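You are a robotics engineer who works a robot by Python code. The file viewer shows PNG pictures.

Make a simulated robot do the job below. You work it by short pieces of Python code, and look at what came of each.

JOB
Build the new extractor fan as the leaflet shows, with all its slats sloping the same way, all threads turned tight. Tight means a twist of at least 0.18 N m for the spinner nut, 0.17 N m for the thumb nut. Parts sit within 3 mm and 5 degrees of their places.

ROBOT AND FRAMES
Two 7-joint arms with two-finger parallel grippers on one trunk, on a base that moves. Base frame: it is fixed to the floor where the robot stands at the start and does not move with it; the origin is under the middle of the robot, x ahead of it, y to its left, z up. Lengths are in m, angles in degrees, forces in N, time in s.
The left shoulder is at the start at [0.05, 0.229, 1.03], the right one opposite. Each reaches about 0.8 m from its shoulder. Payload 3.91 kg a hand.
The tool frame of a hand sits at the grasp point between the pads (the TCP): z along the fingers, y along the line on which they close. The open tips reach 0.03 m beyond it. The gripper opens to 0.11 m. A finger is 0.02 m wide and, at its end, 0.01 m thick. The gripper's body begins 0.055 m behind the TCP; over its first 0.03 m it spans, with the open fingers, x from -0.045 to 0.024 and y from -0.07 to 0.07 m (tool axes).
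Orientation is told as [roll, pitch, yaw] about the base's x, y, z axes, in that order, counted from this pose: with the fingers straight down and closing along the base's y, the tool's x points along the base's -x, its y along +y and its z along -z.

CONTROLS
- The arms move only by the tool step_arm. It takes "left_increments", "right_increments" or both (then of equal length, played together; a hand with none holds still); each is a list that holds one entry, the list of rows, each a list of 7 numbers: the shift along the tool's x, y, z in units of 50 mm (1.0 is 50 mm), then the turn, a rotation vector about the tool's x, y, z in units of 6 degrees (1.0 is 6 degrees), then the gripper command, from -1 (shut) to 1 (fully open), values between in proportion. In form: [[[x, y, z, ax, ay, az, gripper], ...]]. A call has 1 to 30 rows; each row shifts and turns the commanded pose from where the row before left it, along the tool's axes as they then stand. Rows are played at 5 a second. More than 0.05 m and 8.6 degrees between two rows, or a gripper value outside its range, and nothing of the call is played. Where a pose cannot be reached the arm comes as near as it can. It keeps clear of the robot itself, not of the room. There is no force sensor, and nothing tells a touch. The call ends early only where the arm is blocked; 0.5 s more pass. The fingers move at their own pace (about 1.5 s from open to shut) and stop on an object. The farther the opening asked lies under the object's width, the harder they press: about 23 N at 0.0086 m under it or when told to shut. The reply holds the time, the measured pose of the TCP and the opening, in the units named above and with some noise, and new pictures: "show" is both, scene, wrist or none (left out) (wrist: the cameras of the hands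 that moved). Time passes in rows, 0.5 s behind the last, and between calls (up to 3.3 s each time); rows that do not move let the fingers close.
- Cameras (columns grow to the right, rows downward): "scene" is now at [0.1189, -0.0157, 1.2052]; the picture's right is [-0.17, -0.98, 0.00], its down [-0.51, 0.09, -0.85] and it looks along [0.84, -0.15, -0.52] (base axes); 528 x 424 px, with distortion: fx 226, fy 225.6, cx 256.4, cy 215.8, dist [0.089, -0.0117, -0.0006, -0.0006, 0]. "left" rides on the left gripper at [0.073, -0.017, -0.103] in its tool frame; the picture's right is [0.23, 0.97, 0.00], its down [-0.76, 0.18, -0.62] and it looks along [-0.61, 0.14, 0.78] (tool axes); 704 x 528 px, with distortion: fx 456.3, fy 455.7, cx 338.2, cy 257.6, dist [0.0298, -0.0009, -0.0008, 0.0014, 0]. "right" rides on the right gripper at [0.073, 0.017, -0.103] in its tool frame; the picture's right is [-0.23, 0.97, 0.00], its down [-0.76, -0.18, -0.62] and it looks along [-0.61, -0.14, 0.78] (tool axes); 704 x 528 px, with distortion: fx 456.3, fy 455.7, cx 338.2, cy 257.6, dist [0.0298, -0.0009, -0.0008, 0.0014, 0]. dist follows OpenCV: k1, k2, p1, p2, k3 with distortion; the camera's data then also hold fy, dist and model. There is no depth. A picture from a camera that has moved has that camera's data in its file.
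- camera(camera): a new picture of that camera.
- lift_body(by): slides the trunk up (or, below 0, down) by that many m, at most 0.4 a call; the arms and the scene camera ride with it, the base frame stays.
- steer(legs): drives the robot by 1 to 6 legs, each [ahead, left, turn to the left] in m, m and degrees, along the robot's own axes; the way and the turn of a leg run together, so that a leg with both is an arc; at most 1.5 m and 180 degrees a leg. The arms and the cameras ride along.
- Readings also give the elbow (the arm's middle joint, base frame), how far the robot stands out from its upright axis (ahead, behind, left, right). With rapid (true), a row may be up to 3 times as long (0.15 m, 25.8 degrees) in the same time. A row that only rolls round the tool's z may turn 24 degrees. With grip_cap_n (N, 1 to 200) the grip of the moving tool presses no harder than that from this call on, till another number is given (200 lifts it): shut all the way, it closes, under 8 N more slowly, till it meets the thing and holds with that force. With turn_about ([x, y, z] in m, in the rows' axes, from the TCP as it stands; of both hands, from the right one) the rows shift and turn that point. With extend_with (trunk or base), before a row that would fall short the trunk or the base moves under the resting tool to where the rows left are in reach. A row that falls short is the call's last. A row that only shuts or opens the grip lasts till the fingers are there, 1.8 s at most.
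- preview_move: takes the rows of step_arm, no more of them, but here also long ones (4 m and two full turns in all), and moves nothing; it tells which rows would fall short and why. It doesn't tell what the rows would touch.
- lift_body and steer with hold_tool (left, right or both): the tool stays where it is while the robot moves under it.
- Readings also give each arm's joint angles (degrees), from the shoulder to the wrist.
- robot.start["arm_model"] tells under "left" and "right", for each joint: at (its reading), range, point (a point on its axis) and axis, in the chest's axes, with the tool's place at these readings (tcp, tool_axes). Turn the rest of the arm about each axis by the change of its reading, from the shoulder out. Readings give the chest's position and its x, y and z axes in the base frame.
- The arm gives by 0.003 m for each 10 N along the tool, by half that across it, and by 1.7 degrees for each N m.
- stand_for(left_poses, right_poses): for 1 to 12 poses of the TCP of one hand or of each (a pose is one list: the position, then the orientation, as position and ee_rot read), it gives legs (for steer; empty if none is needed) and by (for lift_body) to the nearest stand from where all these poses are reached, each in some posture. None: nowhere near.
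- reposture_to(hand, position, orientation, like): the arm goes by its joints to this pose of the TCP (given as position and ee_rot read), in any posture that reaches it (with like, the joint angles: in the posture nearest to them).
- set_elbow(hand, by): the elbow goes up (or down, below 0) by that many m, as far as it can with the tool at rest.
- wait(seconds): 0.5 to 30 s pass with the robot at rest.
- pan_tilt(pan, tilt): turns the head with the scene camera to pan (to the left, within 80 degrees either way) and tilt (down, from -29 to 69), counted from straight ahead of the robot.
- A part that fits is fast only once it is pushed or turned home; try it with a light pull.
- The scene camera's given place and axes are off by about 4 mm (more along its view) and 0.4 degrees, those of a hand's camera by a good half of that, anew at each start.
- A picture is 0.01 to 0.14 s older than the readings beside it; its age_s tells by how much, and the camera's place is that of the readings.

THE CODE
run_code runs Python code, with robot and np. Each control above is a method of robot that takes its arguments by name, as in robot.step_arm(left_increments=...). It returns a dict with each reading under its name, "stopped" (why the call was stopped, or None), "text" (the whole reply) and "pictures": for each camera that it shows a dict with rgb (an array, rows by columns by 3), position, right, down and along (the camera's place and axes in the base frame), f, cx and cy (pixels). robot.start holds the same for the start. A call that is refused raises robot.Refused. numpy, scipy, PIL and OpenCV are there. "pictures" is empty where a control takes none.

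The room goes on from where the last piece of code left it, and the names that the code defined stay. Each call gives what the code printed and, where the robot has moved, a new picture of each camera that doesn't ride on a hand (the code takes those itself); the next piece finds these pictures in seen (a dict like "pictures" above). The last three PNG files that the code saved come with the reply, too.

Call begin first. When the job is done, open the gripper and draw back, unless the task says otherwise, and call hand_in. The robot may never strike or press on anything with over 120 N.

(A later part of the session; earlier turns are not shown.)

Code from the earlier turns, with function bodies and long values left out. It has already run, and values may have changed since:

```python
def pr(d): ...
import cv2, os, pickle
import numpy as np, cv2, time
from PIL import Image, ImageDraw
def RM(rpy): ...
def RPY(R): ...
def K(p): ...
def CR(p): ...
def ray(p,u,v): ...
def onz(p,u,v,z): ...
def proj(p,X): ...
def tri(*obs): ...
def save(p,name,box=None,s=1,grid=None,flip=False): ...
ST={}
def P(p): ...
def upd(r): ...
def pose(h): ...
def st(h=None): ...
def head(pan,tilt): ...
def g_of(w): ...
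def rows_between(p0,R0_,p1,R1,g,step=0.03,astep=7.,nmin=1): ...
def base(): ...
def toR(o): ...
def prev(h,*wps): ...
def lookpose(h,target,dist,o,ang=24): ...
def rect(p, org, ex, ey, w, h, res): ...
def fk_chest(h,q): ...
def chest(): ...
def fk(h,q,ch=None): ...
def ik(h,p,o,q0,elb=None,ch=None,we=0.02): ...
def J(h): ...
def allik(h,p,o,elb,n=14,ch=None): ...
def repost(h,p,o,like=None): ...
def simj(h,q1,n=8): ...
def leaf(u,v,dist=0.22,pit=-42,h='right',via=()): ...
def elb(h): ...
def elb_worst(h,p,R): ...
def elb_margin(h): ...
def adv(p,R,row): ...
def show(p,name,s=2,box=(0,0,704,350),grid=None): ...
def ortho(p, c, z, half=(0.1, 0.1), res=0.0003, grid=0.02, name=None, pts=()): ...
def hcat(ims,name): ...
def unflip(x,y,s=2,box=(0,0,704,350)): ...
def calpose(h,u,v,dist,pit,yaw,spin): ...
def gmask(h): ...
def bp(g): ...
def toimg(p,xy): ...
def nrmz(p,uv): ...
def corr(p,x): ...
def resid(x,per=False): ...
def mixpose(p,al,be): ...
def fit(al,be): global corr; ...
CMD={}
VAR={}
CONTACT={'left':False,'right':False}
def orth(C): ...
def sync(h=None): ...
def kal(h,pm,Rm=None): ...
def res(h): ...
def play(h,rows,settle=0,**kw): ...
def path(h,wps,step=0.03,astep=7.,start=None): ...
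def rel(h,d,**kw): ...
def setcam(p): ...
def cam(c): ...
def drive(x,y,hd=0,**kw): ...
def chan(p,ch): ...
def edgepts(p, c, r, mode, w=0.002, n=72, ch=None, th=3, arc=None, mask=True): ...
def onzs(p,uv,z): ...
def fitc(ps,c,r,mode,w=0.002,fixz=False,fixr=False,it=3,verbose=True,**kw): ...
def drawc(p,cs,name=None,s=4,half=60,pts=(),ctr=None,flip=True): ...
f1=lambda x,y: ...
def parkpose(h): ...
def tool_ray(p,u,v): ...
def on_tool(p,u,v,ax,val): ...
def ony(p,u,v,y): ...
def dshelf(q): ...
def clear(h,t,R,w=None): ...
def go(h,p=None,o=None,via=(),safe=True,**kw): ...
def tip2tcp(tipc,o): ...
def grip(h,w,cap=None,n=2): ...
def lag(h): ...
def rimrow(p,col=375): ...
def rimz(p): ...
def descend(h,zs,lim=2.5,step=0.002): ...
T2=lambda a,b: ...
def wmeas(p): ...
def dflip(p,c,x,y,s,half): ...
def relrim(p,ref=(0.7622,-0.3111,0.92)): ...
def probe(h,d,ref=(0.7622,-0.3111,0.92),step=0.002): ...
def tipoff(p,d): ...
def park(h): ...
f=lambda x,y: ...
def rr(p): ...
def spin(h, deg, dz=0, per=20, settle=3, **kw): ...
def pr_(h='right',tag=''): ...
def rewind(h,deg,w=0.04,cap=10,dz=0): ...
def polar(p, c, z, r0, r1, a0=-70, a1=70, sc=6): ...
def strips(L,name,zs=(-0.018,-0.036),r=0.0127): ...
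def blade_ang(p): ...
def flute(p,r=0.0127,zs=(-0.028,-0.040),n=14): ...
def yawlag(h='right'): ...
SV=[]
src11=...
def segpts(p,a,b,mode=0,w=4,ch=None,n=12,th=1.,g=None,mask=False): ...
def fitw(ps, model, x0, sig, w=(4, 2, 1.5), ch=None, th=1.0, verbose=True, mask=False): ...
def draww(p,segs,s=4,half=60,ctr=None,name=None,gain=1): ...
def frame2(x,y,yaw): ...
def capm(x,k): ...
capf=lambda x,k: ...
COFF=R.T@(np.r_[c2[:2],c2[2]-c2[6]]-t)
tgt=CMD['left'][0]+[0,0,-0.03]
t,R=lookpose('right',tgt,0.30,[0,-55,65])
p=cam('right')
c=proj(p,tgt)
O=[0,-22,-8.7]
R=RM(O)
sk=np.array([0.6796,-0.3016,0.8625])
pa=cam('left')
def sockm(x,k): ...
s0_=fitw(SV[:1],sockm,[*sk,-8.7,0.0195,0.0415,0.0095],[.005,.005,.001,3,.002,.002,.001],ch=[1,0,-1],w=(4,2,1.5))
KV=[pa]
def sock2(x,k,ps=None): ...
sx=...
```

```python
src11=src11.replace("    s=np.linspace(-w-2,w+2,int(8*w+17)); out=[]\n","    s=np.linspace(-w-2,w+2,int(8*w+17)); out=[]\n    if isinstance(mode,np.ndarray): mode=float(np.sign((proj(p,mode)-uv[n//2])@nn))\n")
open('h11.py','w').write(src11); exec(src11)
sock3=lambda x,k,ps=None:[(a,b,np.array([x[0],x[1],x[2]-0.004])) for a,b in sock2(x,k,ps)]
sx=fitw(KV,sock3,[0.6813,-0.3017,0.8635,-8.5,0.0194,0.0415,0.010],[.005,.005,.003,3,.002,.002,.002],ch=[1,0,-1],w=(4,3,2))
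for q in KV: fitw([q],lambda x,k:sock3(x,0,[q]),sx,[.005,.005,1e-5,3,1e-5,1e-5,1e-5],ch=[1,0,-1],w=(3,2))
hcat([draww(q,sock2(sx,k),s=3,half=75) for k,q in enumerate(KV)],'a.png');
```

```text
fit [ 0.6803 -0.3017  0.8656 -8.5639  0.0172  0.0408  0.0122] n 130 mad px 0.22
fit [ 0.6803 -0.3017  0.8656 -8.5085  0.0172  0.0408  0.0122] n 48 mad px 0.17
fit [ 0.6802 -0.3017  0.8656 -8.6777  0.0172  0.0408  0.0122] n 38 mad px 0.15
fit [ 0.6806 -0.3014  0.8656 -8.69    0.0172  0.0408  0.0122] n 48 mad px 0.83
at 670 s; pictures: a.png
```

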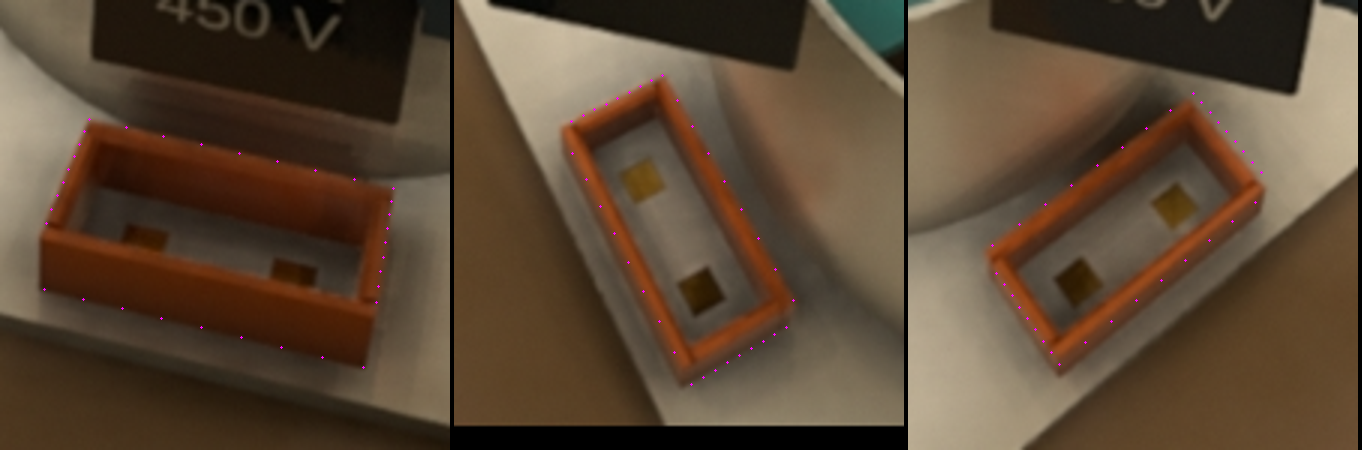

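```python
def dw(p,segs,x,y,s,half):
    c=proj(p,np.mean([q[0] for q in segs],0)); hw,hh=(half,half) if np.isscalar(half) else half
    return unflip(x,y,s,[int(c[0]-hw),int(c[1]-hh),int(c[0]+hw),int(c[1]+hh)])
cs=[]
for pts in [((88,121),(660,76),(991,250)),((394,187),(792,303),(1188,99)),((376,308),(683,366),(1264,186)),((42,232),(561,126),(1058,352))]:
    X,e=tri(*[(q,*dw(q,sock2(sx,k),pts[k][0]-454*k,pts[k][1],3,75)) for k,q in enumerate(KV)]); print(X,e); cs.append(X)
cs=np.array(cs); print(cs.mean(0),np.linalg.norm(cs[0]-cs[1]),np.linalg.norm(cs[1]-cs[2]))
sk=cs.mean(0); O=[0,-22,-8.6]; R=RM(O)
go('left',sk+[0,0,0.004]-R@COFF,O,via=[(np.r_[(sk-R@COFF)[:2],0.985],O),(sk+[0,0,0.02]-R@COFF,O)],step=0.015); pb=cam('left')
t,R=pb['est']; cb=t+R@COFF
c3=fitw([pb],capf,[cb[0],cb[1],cb[2]+0.0272,-8.6,0.0131,0.0352,0.0272],[.005,.005,1e-5,5,1e-5,1e-5,1e-5],w=(3,2),ch=[1,0,0])
F=frame2(sk[0],sk[1],-8.6); print(sk)
draww(pb,capf(c3,0)+[(cs[i],cs[(i+1)%4]) for i in range(4)],s=5,half=100,name='a.png',gain=1.3);
```

```text
[ 0.6916 -0.2825  0.8652] [0.3, 0.1, 0.3]
[ 0.6861 -0.3229  0.8646] [0.8, 0.5, 0.7]
[ 0.6671 -0.32    0.8655] [0.8, 0.4, 0.8]
[ 0.6734 -0.2796  0.8651] [0.6, 0.3, 0.5]
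[ 0.6795 -0.3013  0.8651] 0.04078777018121349 0.01916591879695159
left [ 0.6701 -0.2994  0.9138] [ -0.1 -22.   -8.6] res [ 0.2  0.2 -0.1] [-0.1  0.1 -0.1] open 0.0352 J [ 54  24 -84 106  35 -83  73] elb [0.54 0.   1.1 ]
fit [ 0.6797 -0.3009  0.8963 -8.6228  0.0131  0.0352  0.0272] n 47 mad px 0.29
[ 0.6795 -0.3013  0.8651]
at 674 s; pictures: scene, a.png
```

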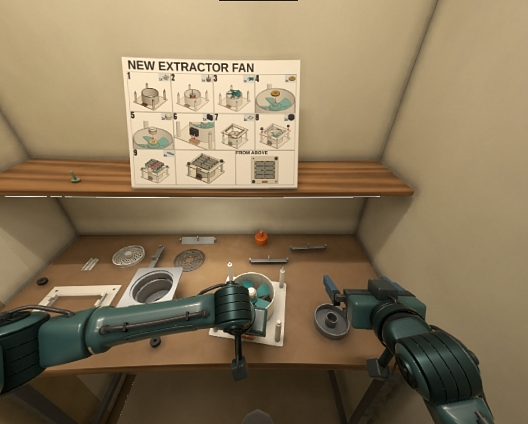

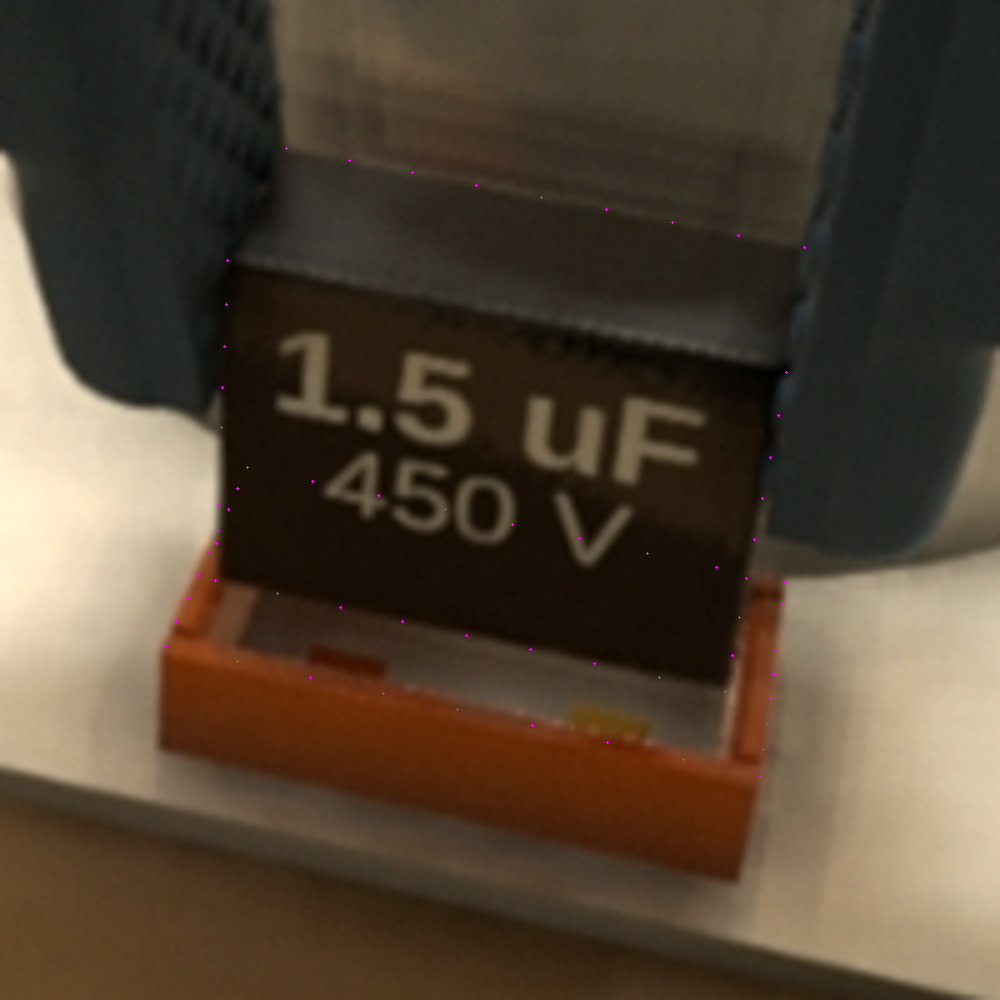

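```python
rel('left',[-0.0001,-0.0005,0],quiet=True); CONTACT['left']=True; z0=CMD['left'][0][2]
L=descend('left',[z0-d for d in(0.003,0.0055,0.008,0.011,0.014,0.016)],lim=2.6)
hcat([save(q,None,box=(250,60,420,230),s=2,flip=True) for q in L[-4:]],'a.png');
```

```text
z 0.9109 lag [ 0.  -0.4  0.1] [-0.12  0.09 -0.13] 0.0352
z 0.9084 lag [0.9 0.4 0.7] [-0.12  0.09 -0.13] 0.0352
z 0.9059 lag [-0.1 -0.1  1. ] [-0.07 -0.22  0.11] 0.0352
z 0.9029 lag [ 0.2 -0.8  1.1] [-0.06 -0.12  0.01] 0.0352
z 0.8999 lag [-0.  -1.2  3. ] [-0.07 -0.22  0.01] 0.0352
at 680 s; pictures: scene, a.png
```

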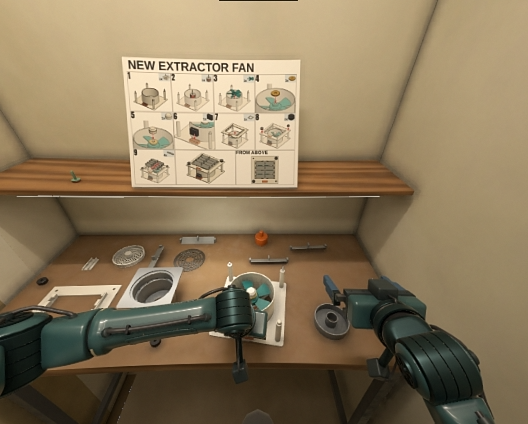

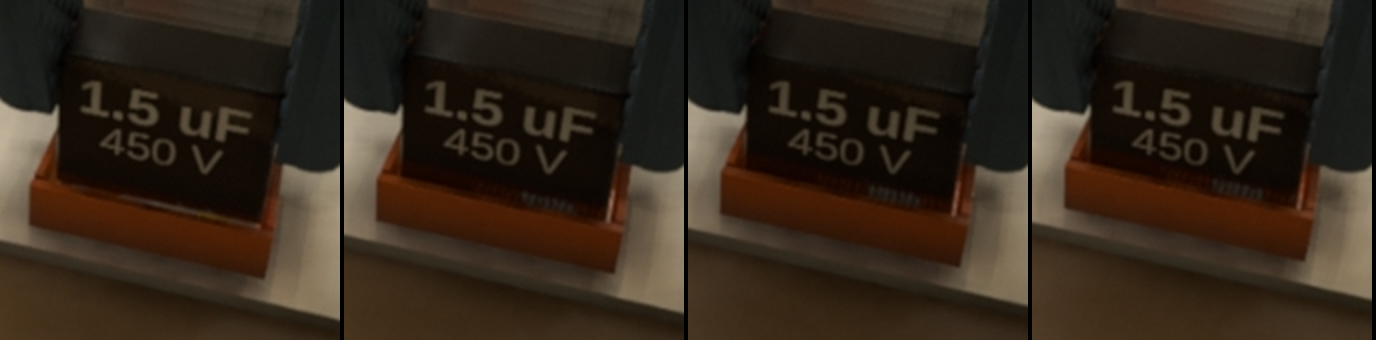

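```python
def capdepth(p):
    t,R=p['est']; cb=t+R@COFF
    a=fitw([p],lambda x,k:[capm(x,1)[0]],[cb[0],cb[1],cb[2]+0.0272,-8.6,0.0131,0.0352,0.0272],[1e-5,1e-5,.01,1e-3,1e-5,1e-5,1e-5],w=(4,2),ch=[1,0,0],verbose=False)
    m=lambda x,k:[(frame2(sk[0],sk[1],-8.6)(-0.0097,-0.02,x[0]),frame2(sk[0],sk[1],-8.6)(-0.0097,0.02,x[0]),sk)]
    b=fitw([p],m,[0.8545],[.01],w=(8,3,2),ch=[1,0,-1],verbose=False)
    return round((a[2]-b[0])*1e3,2),round((a[2]-cb[2]-0.0272)*1e3,2)
print([capdepth(q) for q in L])
for k in range(3):
    L+=descend('left',[CMD['left'][0][2]-0.002],lim=9); print('top above plate, slip',capdepth(L[-1]))
hcat([save(q,None,box=(250,60,420,230),s=2,flip=True) for q in L[-4:]],'a.png');
```

```text
[(np.float64(37.79), np.float64(-0.09)), (np.float64(34.77), np.float64(-0.06)), (np.float64(34.16), np.float64(-0.1)), (np.float64(32.18), np.float64(-0.07)), (np.float64(30.89), np.float64(-0.08))]
z 0.8979 lag [ 0.6 -0.6  2.5] [-0.06 -0.12  0.01] 0.0352
top above plate, slip (np.float64(27.82), np.float64(-0.07))
z 0.8959 lag [0.  0.4 3.3] [-0.06 -0.12  0.01] 0.0352
top above plate, slip (np.float64(27.16), np.float64(-0.08))
z 0.8939 lag [-0.5 -0.6  4.9] [ 0.   -0.33  0.15] 0.0352
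top above plate, slip (np.float64(27.25), np.float64(-0.09))
at 683 s; pictures: scene, a.png
```

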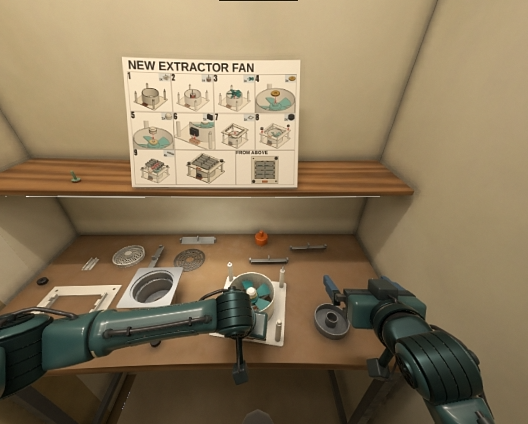

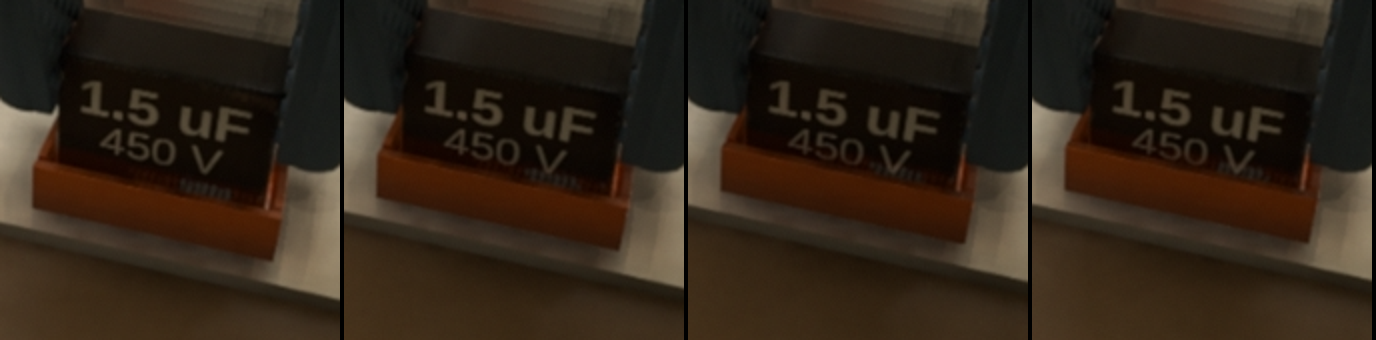

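```python
L=descend('left',[0.8925],lim=9); print(capdepth(L[-1]))
L+=descend('left',[0.8985,0.901],lim=9); print([capdepth(q) for q in L])
L+=descend('left',[0.897],lim=9); print(capdepth(L[-1])); descend('left',[0.8985],lim=9)
grip('left',0.05); CONTACT['left']=False; VAR['left'][0]+=0.3
go('left',[0.665,-0.299,0.99],step=0.02); p=cam('left')
hcat([save(q,None,box=(250,60,420,230),s=2,flip=True) for q in L[-4:]],'a.png'); show(p,'b.png');
```

```text
z 0.8925 lag [-0.6 -0.6  6.3] [ 0.   -0.33  0.15] 0.0352
(np.float64(27.26), np.float64(-0.1))
z 0.8985 lag [ 0.1 -0.2  0.7] [0.15 0.05 0.09] 0.0352
z 0.901 lag [-0.1  0.3 -1.6] [0.   0.27 0.01] 0.0352
[(np.float64(27.26), np.float64(-0.1)), (np.float64(27.03), np.float64(-0.02)), (np.float64(27.48), np.float64(0.01))]
z 0.897 lag [-0.5 -0.3  2.3] [-0.01  0.18  0.01] 0.0352
(np.float64(27.86), np.float64(0.0))
z 0.8985 lag [-0.5 -0.3  0.8] [-0.01  0.18  0.01] 0.0352
left opening 0.0501 res [-1.4  0.4 -0.7]
left [ 0.6648 -0.2988  0.9897] [ -0.1 -21.9  -8.6] res [-0.2  0.3 -0.4] [-0.   0.1  0. ] open 0.0501 J [ 60  24 -79 114  43 -93  75] elb [0.55 0.01 1.13]
at 691 s; pictures: scene, a.png, b.png
```

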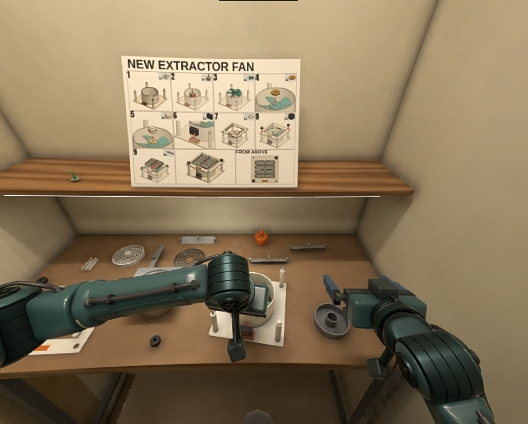

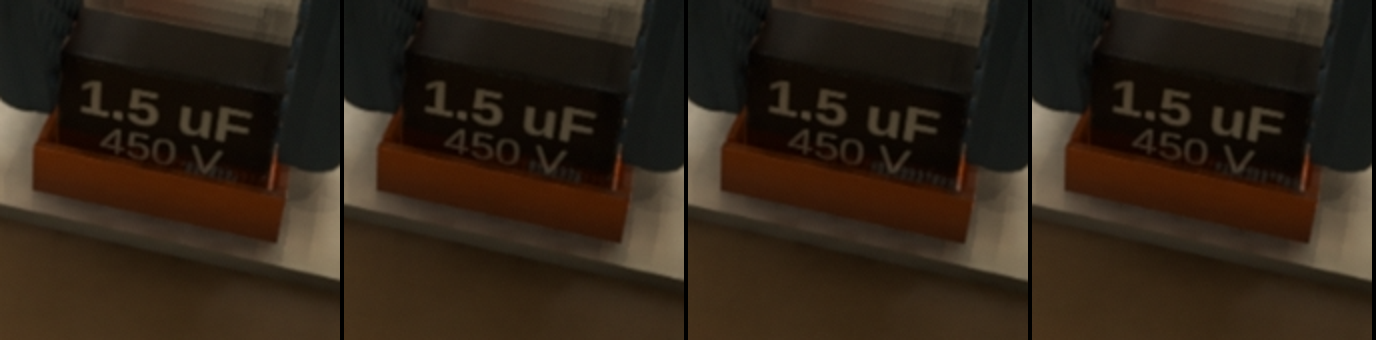

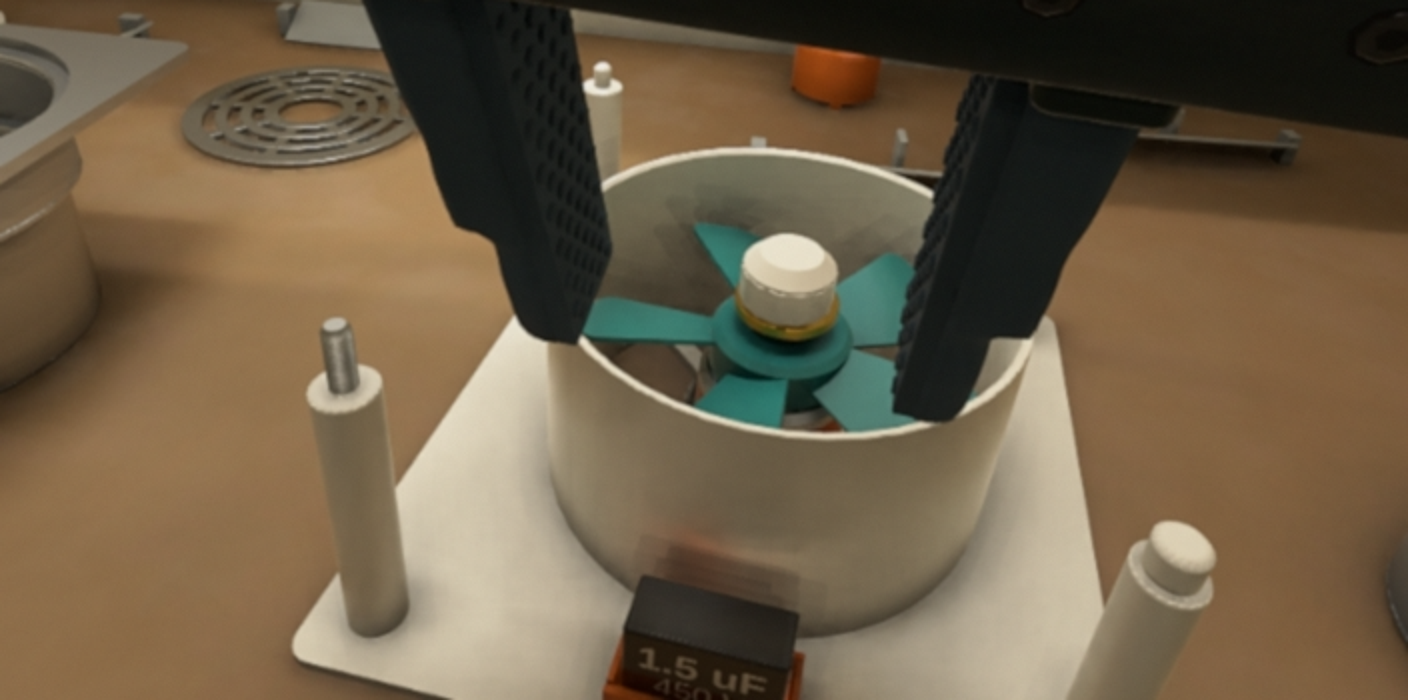

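```python
grip('left',0.11); PV=[]
for t,o in [([0.70,-0.31,1.06],[0,0,-8]),([0.75,-0.27,1.06],[0,0,-80]),([0.745,-0.35,1.06],[0,0,70])]:
    go('left',t,o); PV.append(cam('left'))
posts={'FL':[0.6945,-0.2215,0.940],'FR':[0.671,-0.379,0.931],'BL':[0.853,-0.245,0.931],'BR':[0.829,-0.403,0.940]}
rows=[]
for q in PV:
    rows.append(np.array(hcat([drawc(q,[],ctr=v,pts=[v],s=6,half=25) for v in posts.values()],'tmp.png')))
Image.fromarray(np.vstack(rows)).save('a.png'); os.remove('tmp.png')
```

```text
left opening 0.11 res [-0.2  0.7 -0.7]
left [ 0.6995 -0.31    1.0603] [-0. -0. -8.] res [-1.1 -0.   0.6] [-0.  -0.2 -0.2] open 0.11 J [  73   16  -72   92   73 -103   64] elb [ 0.59 -0.04  1.19]
left [ 0.7499 -0.2697  1.06  ] [ -0.  -0. -80.] res [-0.3  0.7 -0. ] [-0.   0.1  0.2] open 0.11 J [ 79  20 -78  83  79 -96 -18] elb [ 0.59 -0.02  1.22]
left [ 0.7451 -0.3504  1.0599] [ 0.  0. 70.] res [ 0.2 -0.6 -0.1] [-0.  -0.   0.1] open 0.11 J [  74    5  -70   74   69 -102  134] elb [ 0.6  -0.1   1.19]
at 702 s; pictures: scene, a.png
```

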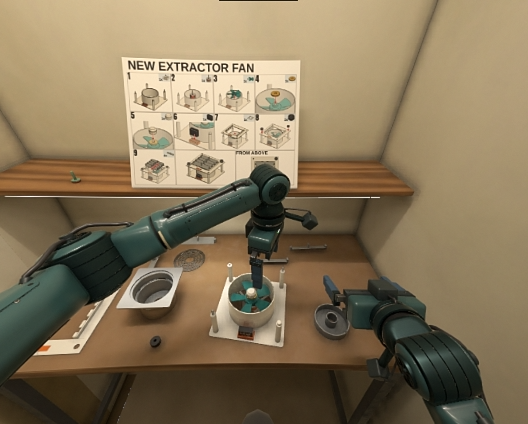

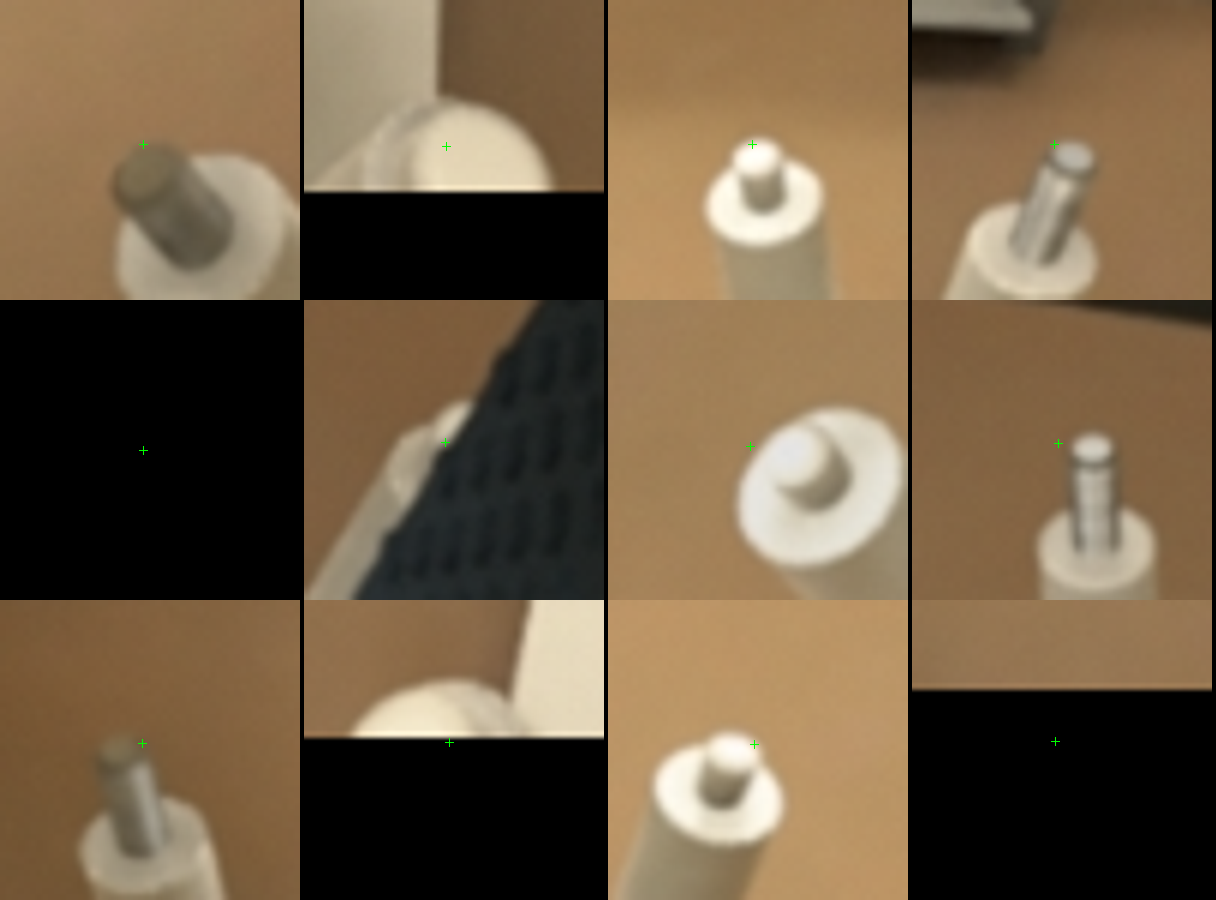

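```python
names=list(posts)
def ob(k,n,x,y): return (PV[k],*dflip(PV[k],posts[n],x-304*names.index(n),y-300*k,6,25))
print('FL tip',tri(ob(0,'FL',146,179),ob(2,'FL',122,752)))
print('BR tip',tri(ob(0,'BR',1072,159),ob(1,'BR',1092,448)))
print('BL tip',tri(ob(0,'BL',757,156),ob(1,'BL',797,456),ob(2,'BL',733,748)))
bl_,e=tri(ob(0,'BL',765,201),ob(1,'BL',822,486),ob(2,'BL',719,794)); print('BL shoulder',bl_,e)
print('BR shoulder',tri(ob(0,'BR',1032,252),ob(1,'BR',1097,550)))
print('FL shoulder',tri(ob(0,'FL',201,235),ob(2,'FL',144,847)))
shr=fitc(PV,[0.76,-0.312,0.92],0.0633,'ridge',w=0.004)
go('left',[0.70,-0.1,1.04],[0,-10,0])
drive(0.27,-0.17,0); FV=[]
for t,o in [([0.69,0.17,1.03],[0,0,0]),([0.73,0.14,1.0],[0,-5,70])]:
    go('left',t,o); FV.append(cam('left'))
show(FV[0],'a.png'); show(FV[1],'b.png');
```

```text
FL tip (array([ 0.6921, -0.2223,  0.9395]), [0.2, 0.2])
BR tip (array([ 0.8252, -0.4036,  0.9411]), [0.7, 0.7])
BL tip (array([ 0.8495, -0.246 ,  0.9319]), [0.6, 1.1, 0.6])
BL shoulder [ 0.8498 -0.2461  0.9239] [0.5, 1.0, 0.5]
BR shoulder (array([ 0.8253, -0.4035,  0.9245]), [1.1, 1.1])
FL shoulder (array([ 0.6922, -0.2226,  0.9241]), [0.3, 0.3])
circle [ 0.7593 -0.3131  0.9205  0.0631] n [72, 62, 72] mad 0.21
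left [ 0.7003 -0.1002  1.0405] [  0.1 -10.   -0. ] res [ 0.4 -0.3  0.7] [ 0.1 -0.   0. ] open 0.11 J [ 70  54 -74 113  71 -89  56] elb [0.48 0.14 1.21]
base [ 0.2721 -0.1655  0.    ] out [0.485, 0.295, 0.537, 0.344]
left [0.6907 0.1708 1.0313] [-0.1  0.  -0.1] res [0.2 0.3 0.4] [-0.1  0.  -0. ] open 0.11 J [  32   53  -23  108   64 -112   31] elb [0.44 0.3  1.12]
Traceback (most recent call last):
  File "code103", line 14, in <module>
    go('left',t,o); FV.append(cam('left'))
    ~~^^^^^^^^^^^^
RuntimeError: elbow near wall [0.4433 0.2933 1.1012]
at 715 s; pictures: scene
```

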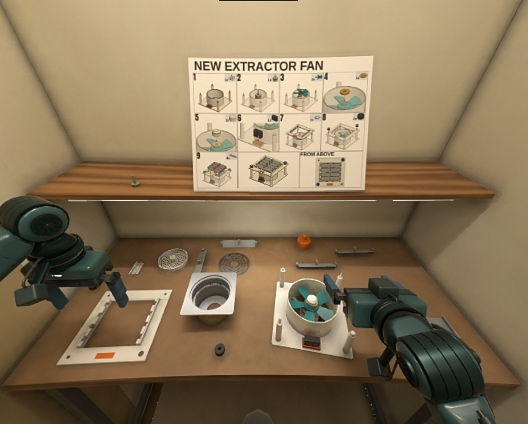

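```python
st()
_drive2=drive
def drive(x,y,hd=0,**kw):
    for k in range(3):
        o=ST['stands out']; bad=[h for h,m in(('left',0.345-(y+o[2])),('right',(y-o[3])+0.715)) if m<0 and (y>base()[1])==(h=='left')]
        if not bad: return _drive2(x,y,hd,**kw)
        upd(robot.set_elbow(hand=bad[0],by=-0.1))
    raise RuntimeError('too near the wall %s'%o)
drive(0.25,-0.27,0); st('left')
go('left',[0.73,0.14,1.0],[0,-5,70]); FV.append(cam('left'))
go('left',[0.70,0.17,0.975],[0,0,0]); FV.append(cam('left'))
show(FV[0],'a.png'); show(FV[1],'b.png');
```

```text
left [0.6907 0.1708 1.0314] [-0.2  0.1 -0.2] open 0.11 J [30.5, 49.8, -19.1, 108.3, 60.8, -115.2, 29.1] elb [0.443 0.293 1.101]
right [ 0.7007 -0.3804  1.0497] [ -0.2 -65.    0.3] open 0.1101 J [-9.8, 11.8, -9.8, 139.1, -7.0, -64.2, 16.9] elb [ 0.29  -0.464  0.966]
base [ 0.2721 -0.1655] 0.0 chest z 1.2691 out [0.466, 0.295, 0.535, 0.344]
base [ 0.2511 -0.2773 -0.2   ] out [0.466, 0.295, 0.535, 0.344]
left [0.6683 0.0656 1.0317] [-0.2  0.  -0.1] open 0.11 J [30.5, 49.8, -19.2, 108.4, 60.8, -115.1, 29.2] elb [0.42  0.184 1.102]
left [0.7293 0.1402 0.9995] [ 0.1 -4.9 70. ] res [-0.6  0.2 -0.5] [-0.   0.1  0. ] open 0.11 J [  38   51  -27   88   54 -104   85] elb [0.44 0.19 1.12]
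left [0.7004 0.1695 0.9749] [-0.  0.  0.] res [ 0.8 -0.9 -0.1] [-0.1  0.  -0. ] open 0.11 J [ 35  61 -32  87  66 -95  13] elb [0.4  0.22 1.15]
at 724 s; pictures: scene, a.png, b.png
```

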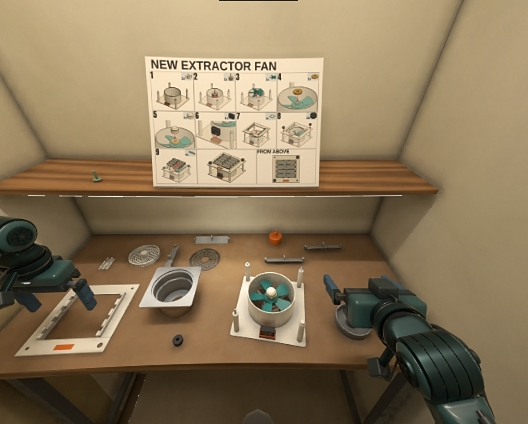

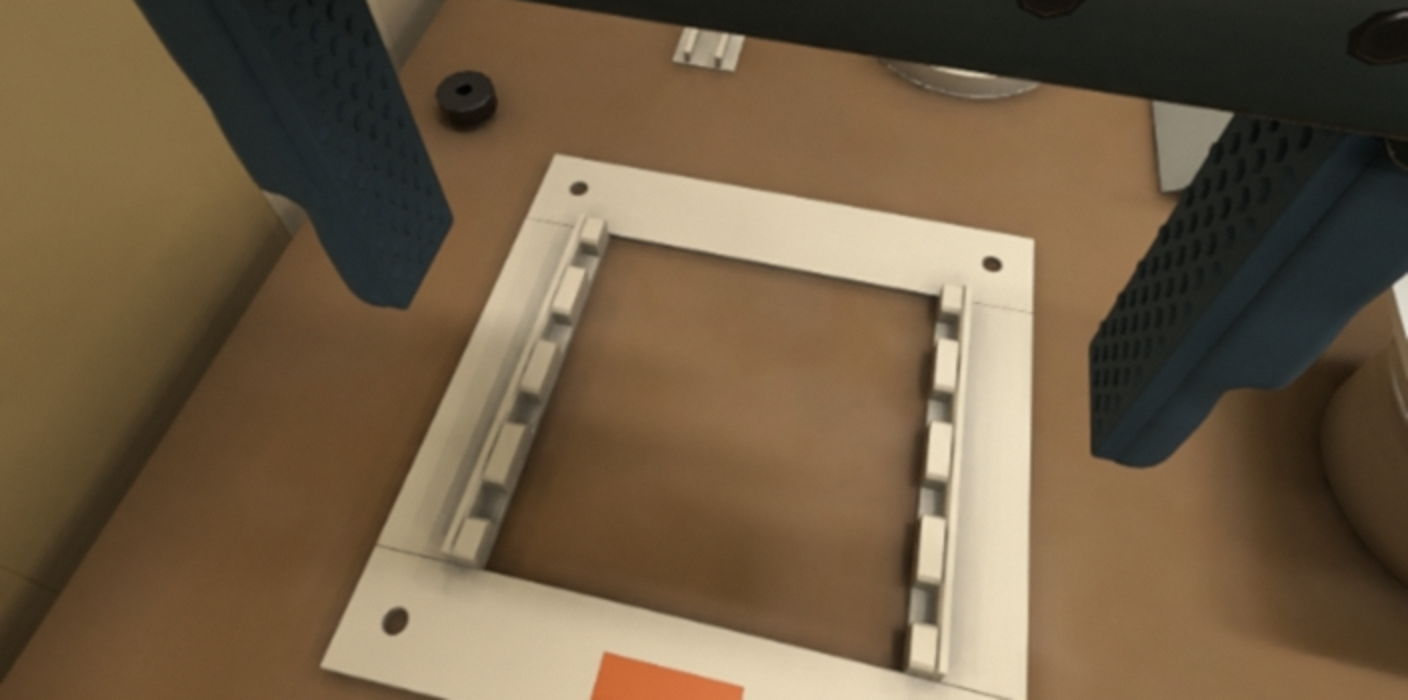

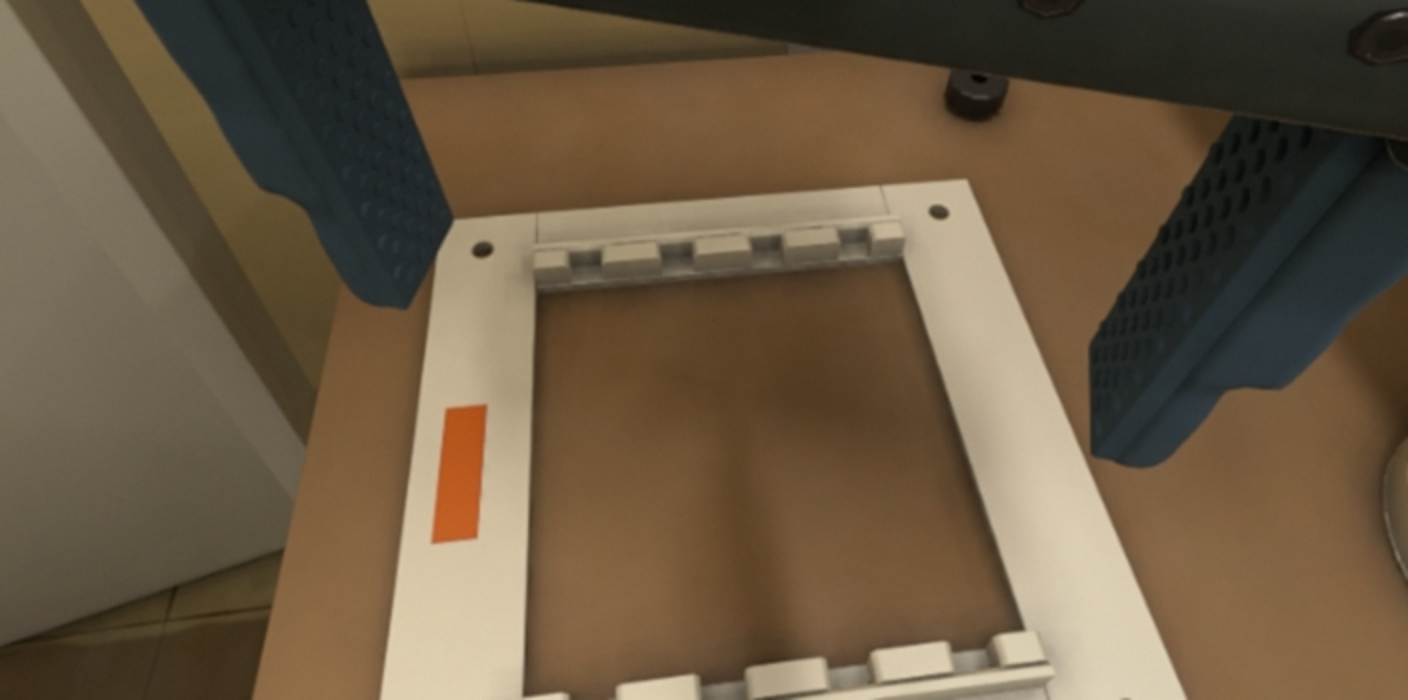

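```python
T2=lambda a,b:tri((FV[0],*unflip(*a)),(FV[1],*unflip(*b)))
print('hole FL',T2((396,620),(482,249))); print('hole BL',T2((579,188),(939,212))); print('corner BL',T2((556,155),(968,180)))
print('rail L front inner top',T2((477,543),(536,268)),'rail L back inner top',T2((608,221),(903,223)))
zf=0.854
h1=fitc(FV[:3],[*onz(FV[0],*unflip(396,620),zf)],0.0036,1,w=0.002,n=36); 
h2=fitc(FV[:3],[*onz(FV[0],*unflip(579,188),zf)],0.0036,1,w=0.002,n=36); 
h3=fitc([FV[0]],[*onz(FV[0],*unflip(992,264),zf)],0.0036,1,w=0.002,n=36,fixz=True); 
ortho(FV[0],[0.75,0.18],h1[2],half=(0.105,0.105),res=0.00022,grid=0.01,name='a.png');
ortho(FV[1],[0.75,0.18],0.862,half=(0.105,0.105),res=0.00022,grid=0.01,name='b.png');
```

```text
hole FL (array([0.6601, 0.262 , 0.855 ]), [0.1, 0.1])
hole BL (array([0.8203, 0.2624, 0.8536]), [0.0, 0.0])
corner BL (array([0.8359, 0.2777, 0.8521]), [0.3, 0.3])
rail L front inner top (array([0.6808, 0.2434, 0.8666]), [1.1, 1.1]) rail L back inner top (array([0.7974, 0.2419, 0.8717]), [2.1, 2.1])
circle [0.6599 0.2623 0.8543 0.0035] n [36, 36, 36] mad 0.09
circle [0.82   0.2624 0.8537 0.0034] n [36, 36, 36] mad 0.1
circle [0.8198 0.1026 0.854  0.0034] n [36] mad 0.04
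at 724 s; pictures: a.png, b.png
```

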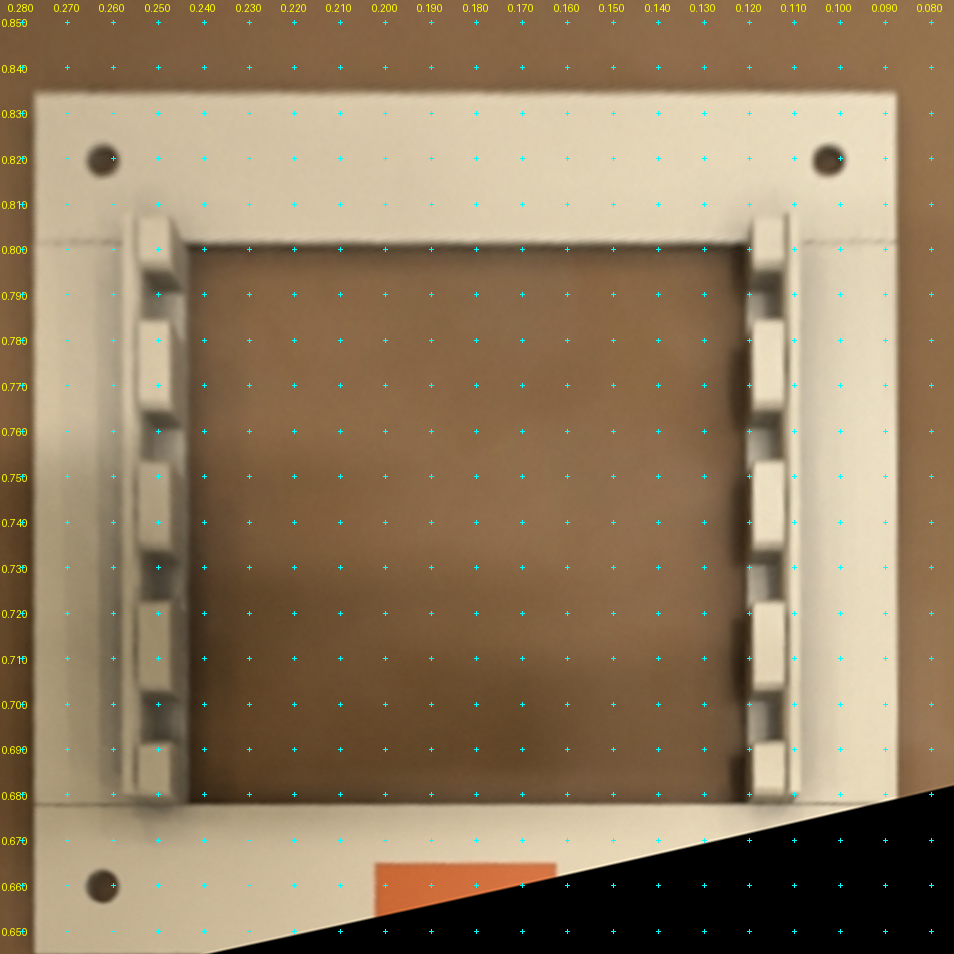

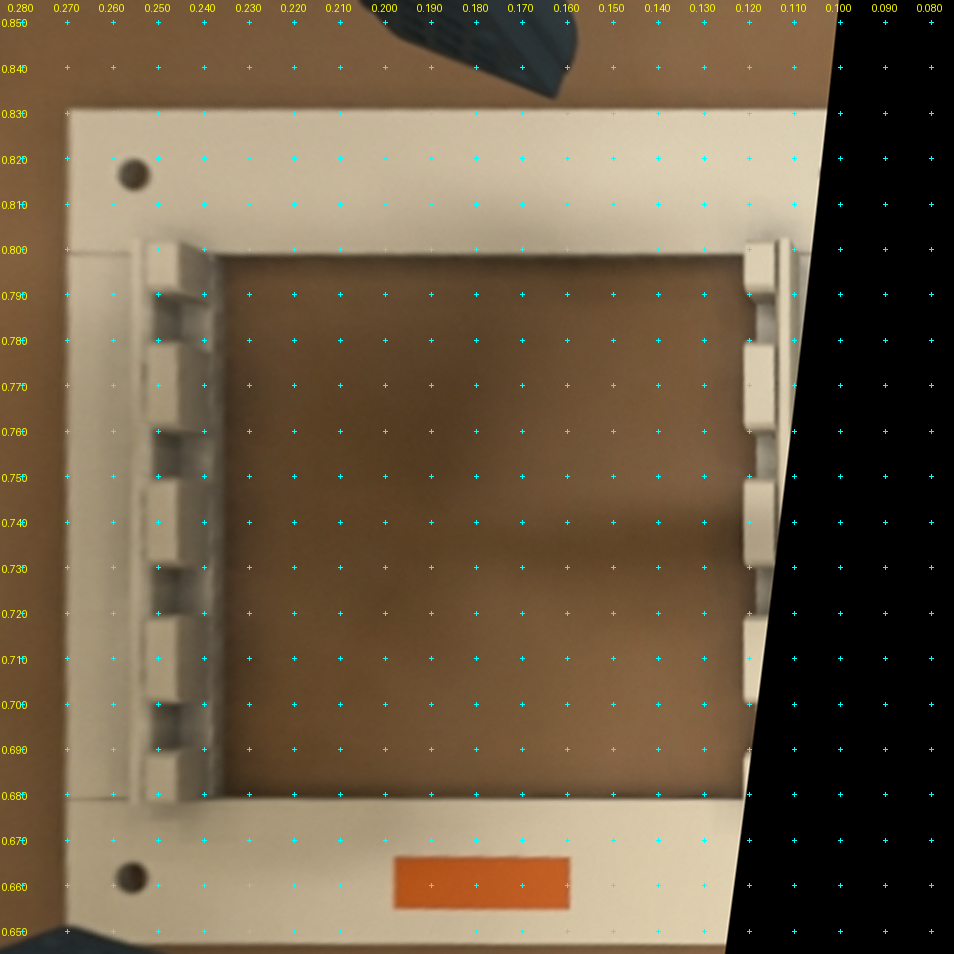

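```python
def frm(x,k=0):
    F=frame2(x[0],x[1],x[3]); z=x[2]; h=x[4]; zt=z+h
    s=[(F(0.062,0.055,z),F(0.062,-0.055,z),F(0.08,0,z))]
    for sg in(1,-1):
        s+=[(F(-0.05,sg*0.095,z),F(0.06,sg*0.095,z),F(0,0,z))]
    return s
grip('left',0.085)
go('left',[0.740,0.1824,0.91],[0,0,0],step=0.02); p=cam('left')
go('left',[0.740,0.1824,0.8825],step=0.008); p0=cam('left')
ortho(p0,[0.74,0.1824],0.854,half=(0.085,0.11),res=0.00022,grid=0.01,name='a.png'); show(p0,'b.png');
```

```text
left opening 0.085 res [ 0.8 -1.  -0.1]
left [0.7401 0.1822 0.9101] [-0.  0.  0.] res [ 0.3 -0.5  0.2] [-0.1  0.1  0. ] open 0.085 J [ 39  51 -36  69  59 -88   4] elb [0.44 0.19 1.12]
left [0.7402 0.1825 0.8825] [-0.  0.  0.] res [ 0.9  0.3 -0. ] [-0.1  0.1  0. ] open 0.085 J [ 38  49 -37  65  58 -84   2] elb [0.45 0.18 1.11]
at 728 s; pictures: scene, a.png, b.png
```

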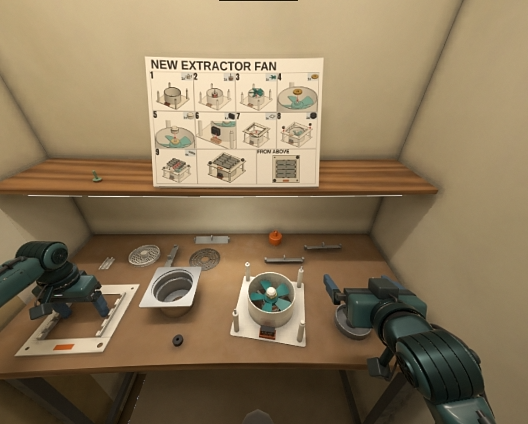

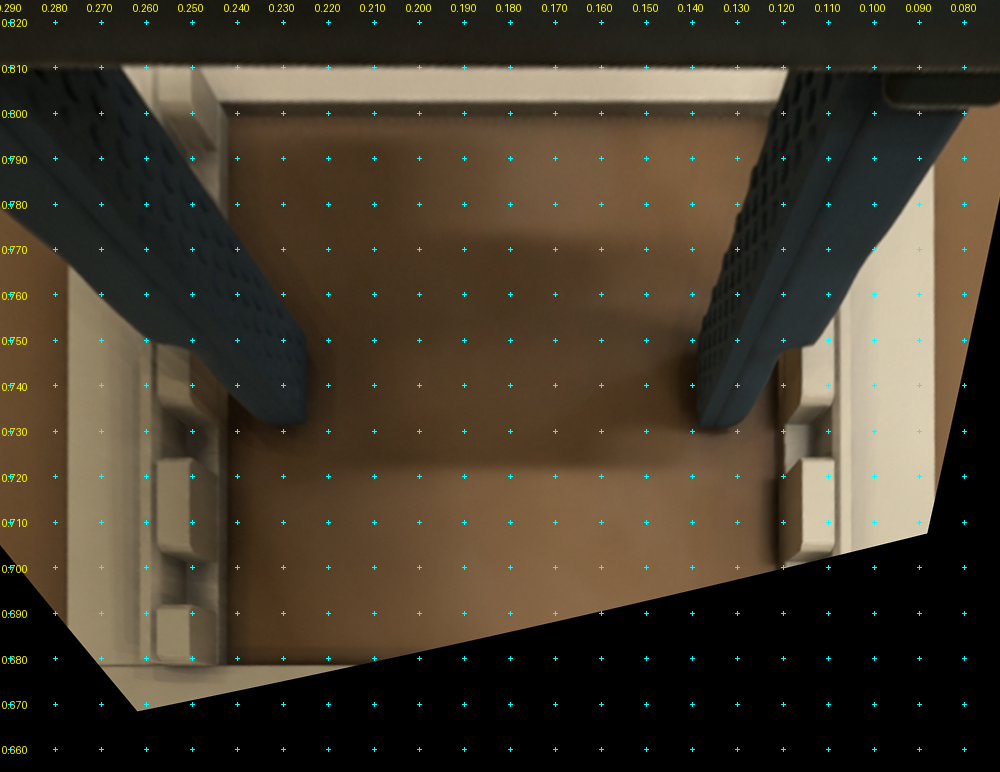

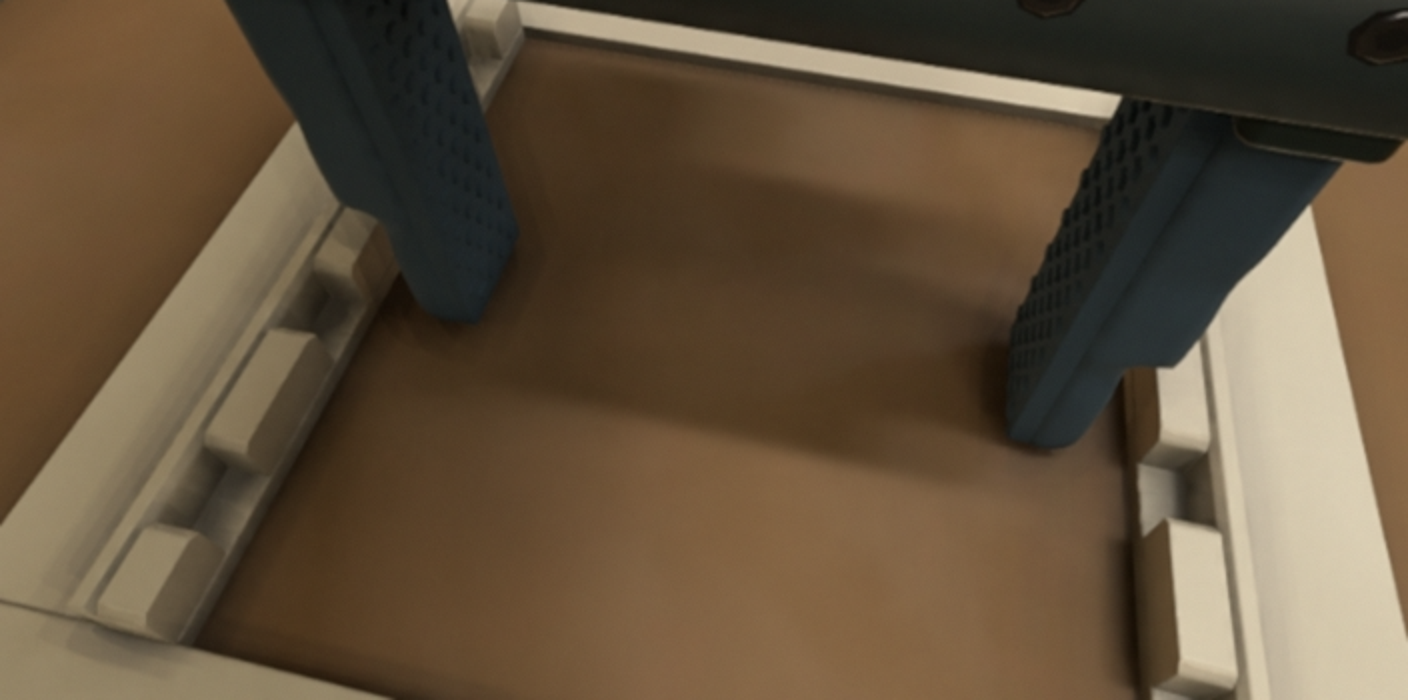

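```python
rel('left',[-0.0003,-0.0002,0],quiet=True)
grip('left',0.098); grip('left',0.11,n=4); p0=cam('left')
rel('left',[0,0,0.005],step=0.002); upd(robot.wait(seconds=1)); p1=cam('left'); print(ST['left_opening'])
show(p0,'a.png'); show(p1,'b.png');
```

```text
left opening 0.0981 res [0.7 0.8 0.2]
left opening 0.1039 res [0.8 0.8 0.2]
left [0.74   0.1822 0.8875] [-0.  0.  0.] res [ 0.8 -0.1  0.5] [-0.1 -0.   0. ] open 0.1039 J [ 38  49 -36  66  58 -85   3] elb [0.44 0.18 1.11]
0.1039
at 739 s; pictures: scene, a.png, b.png
```

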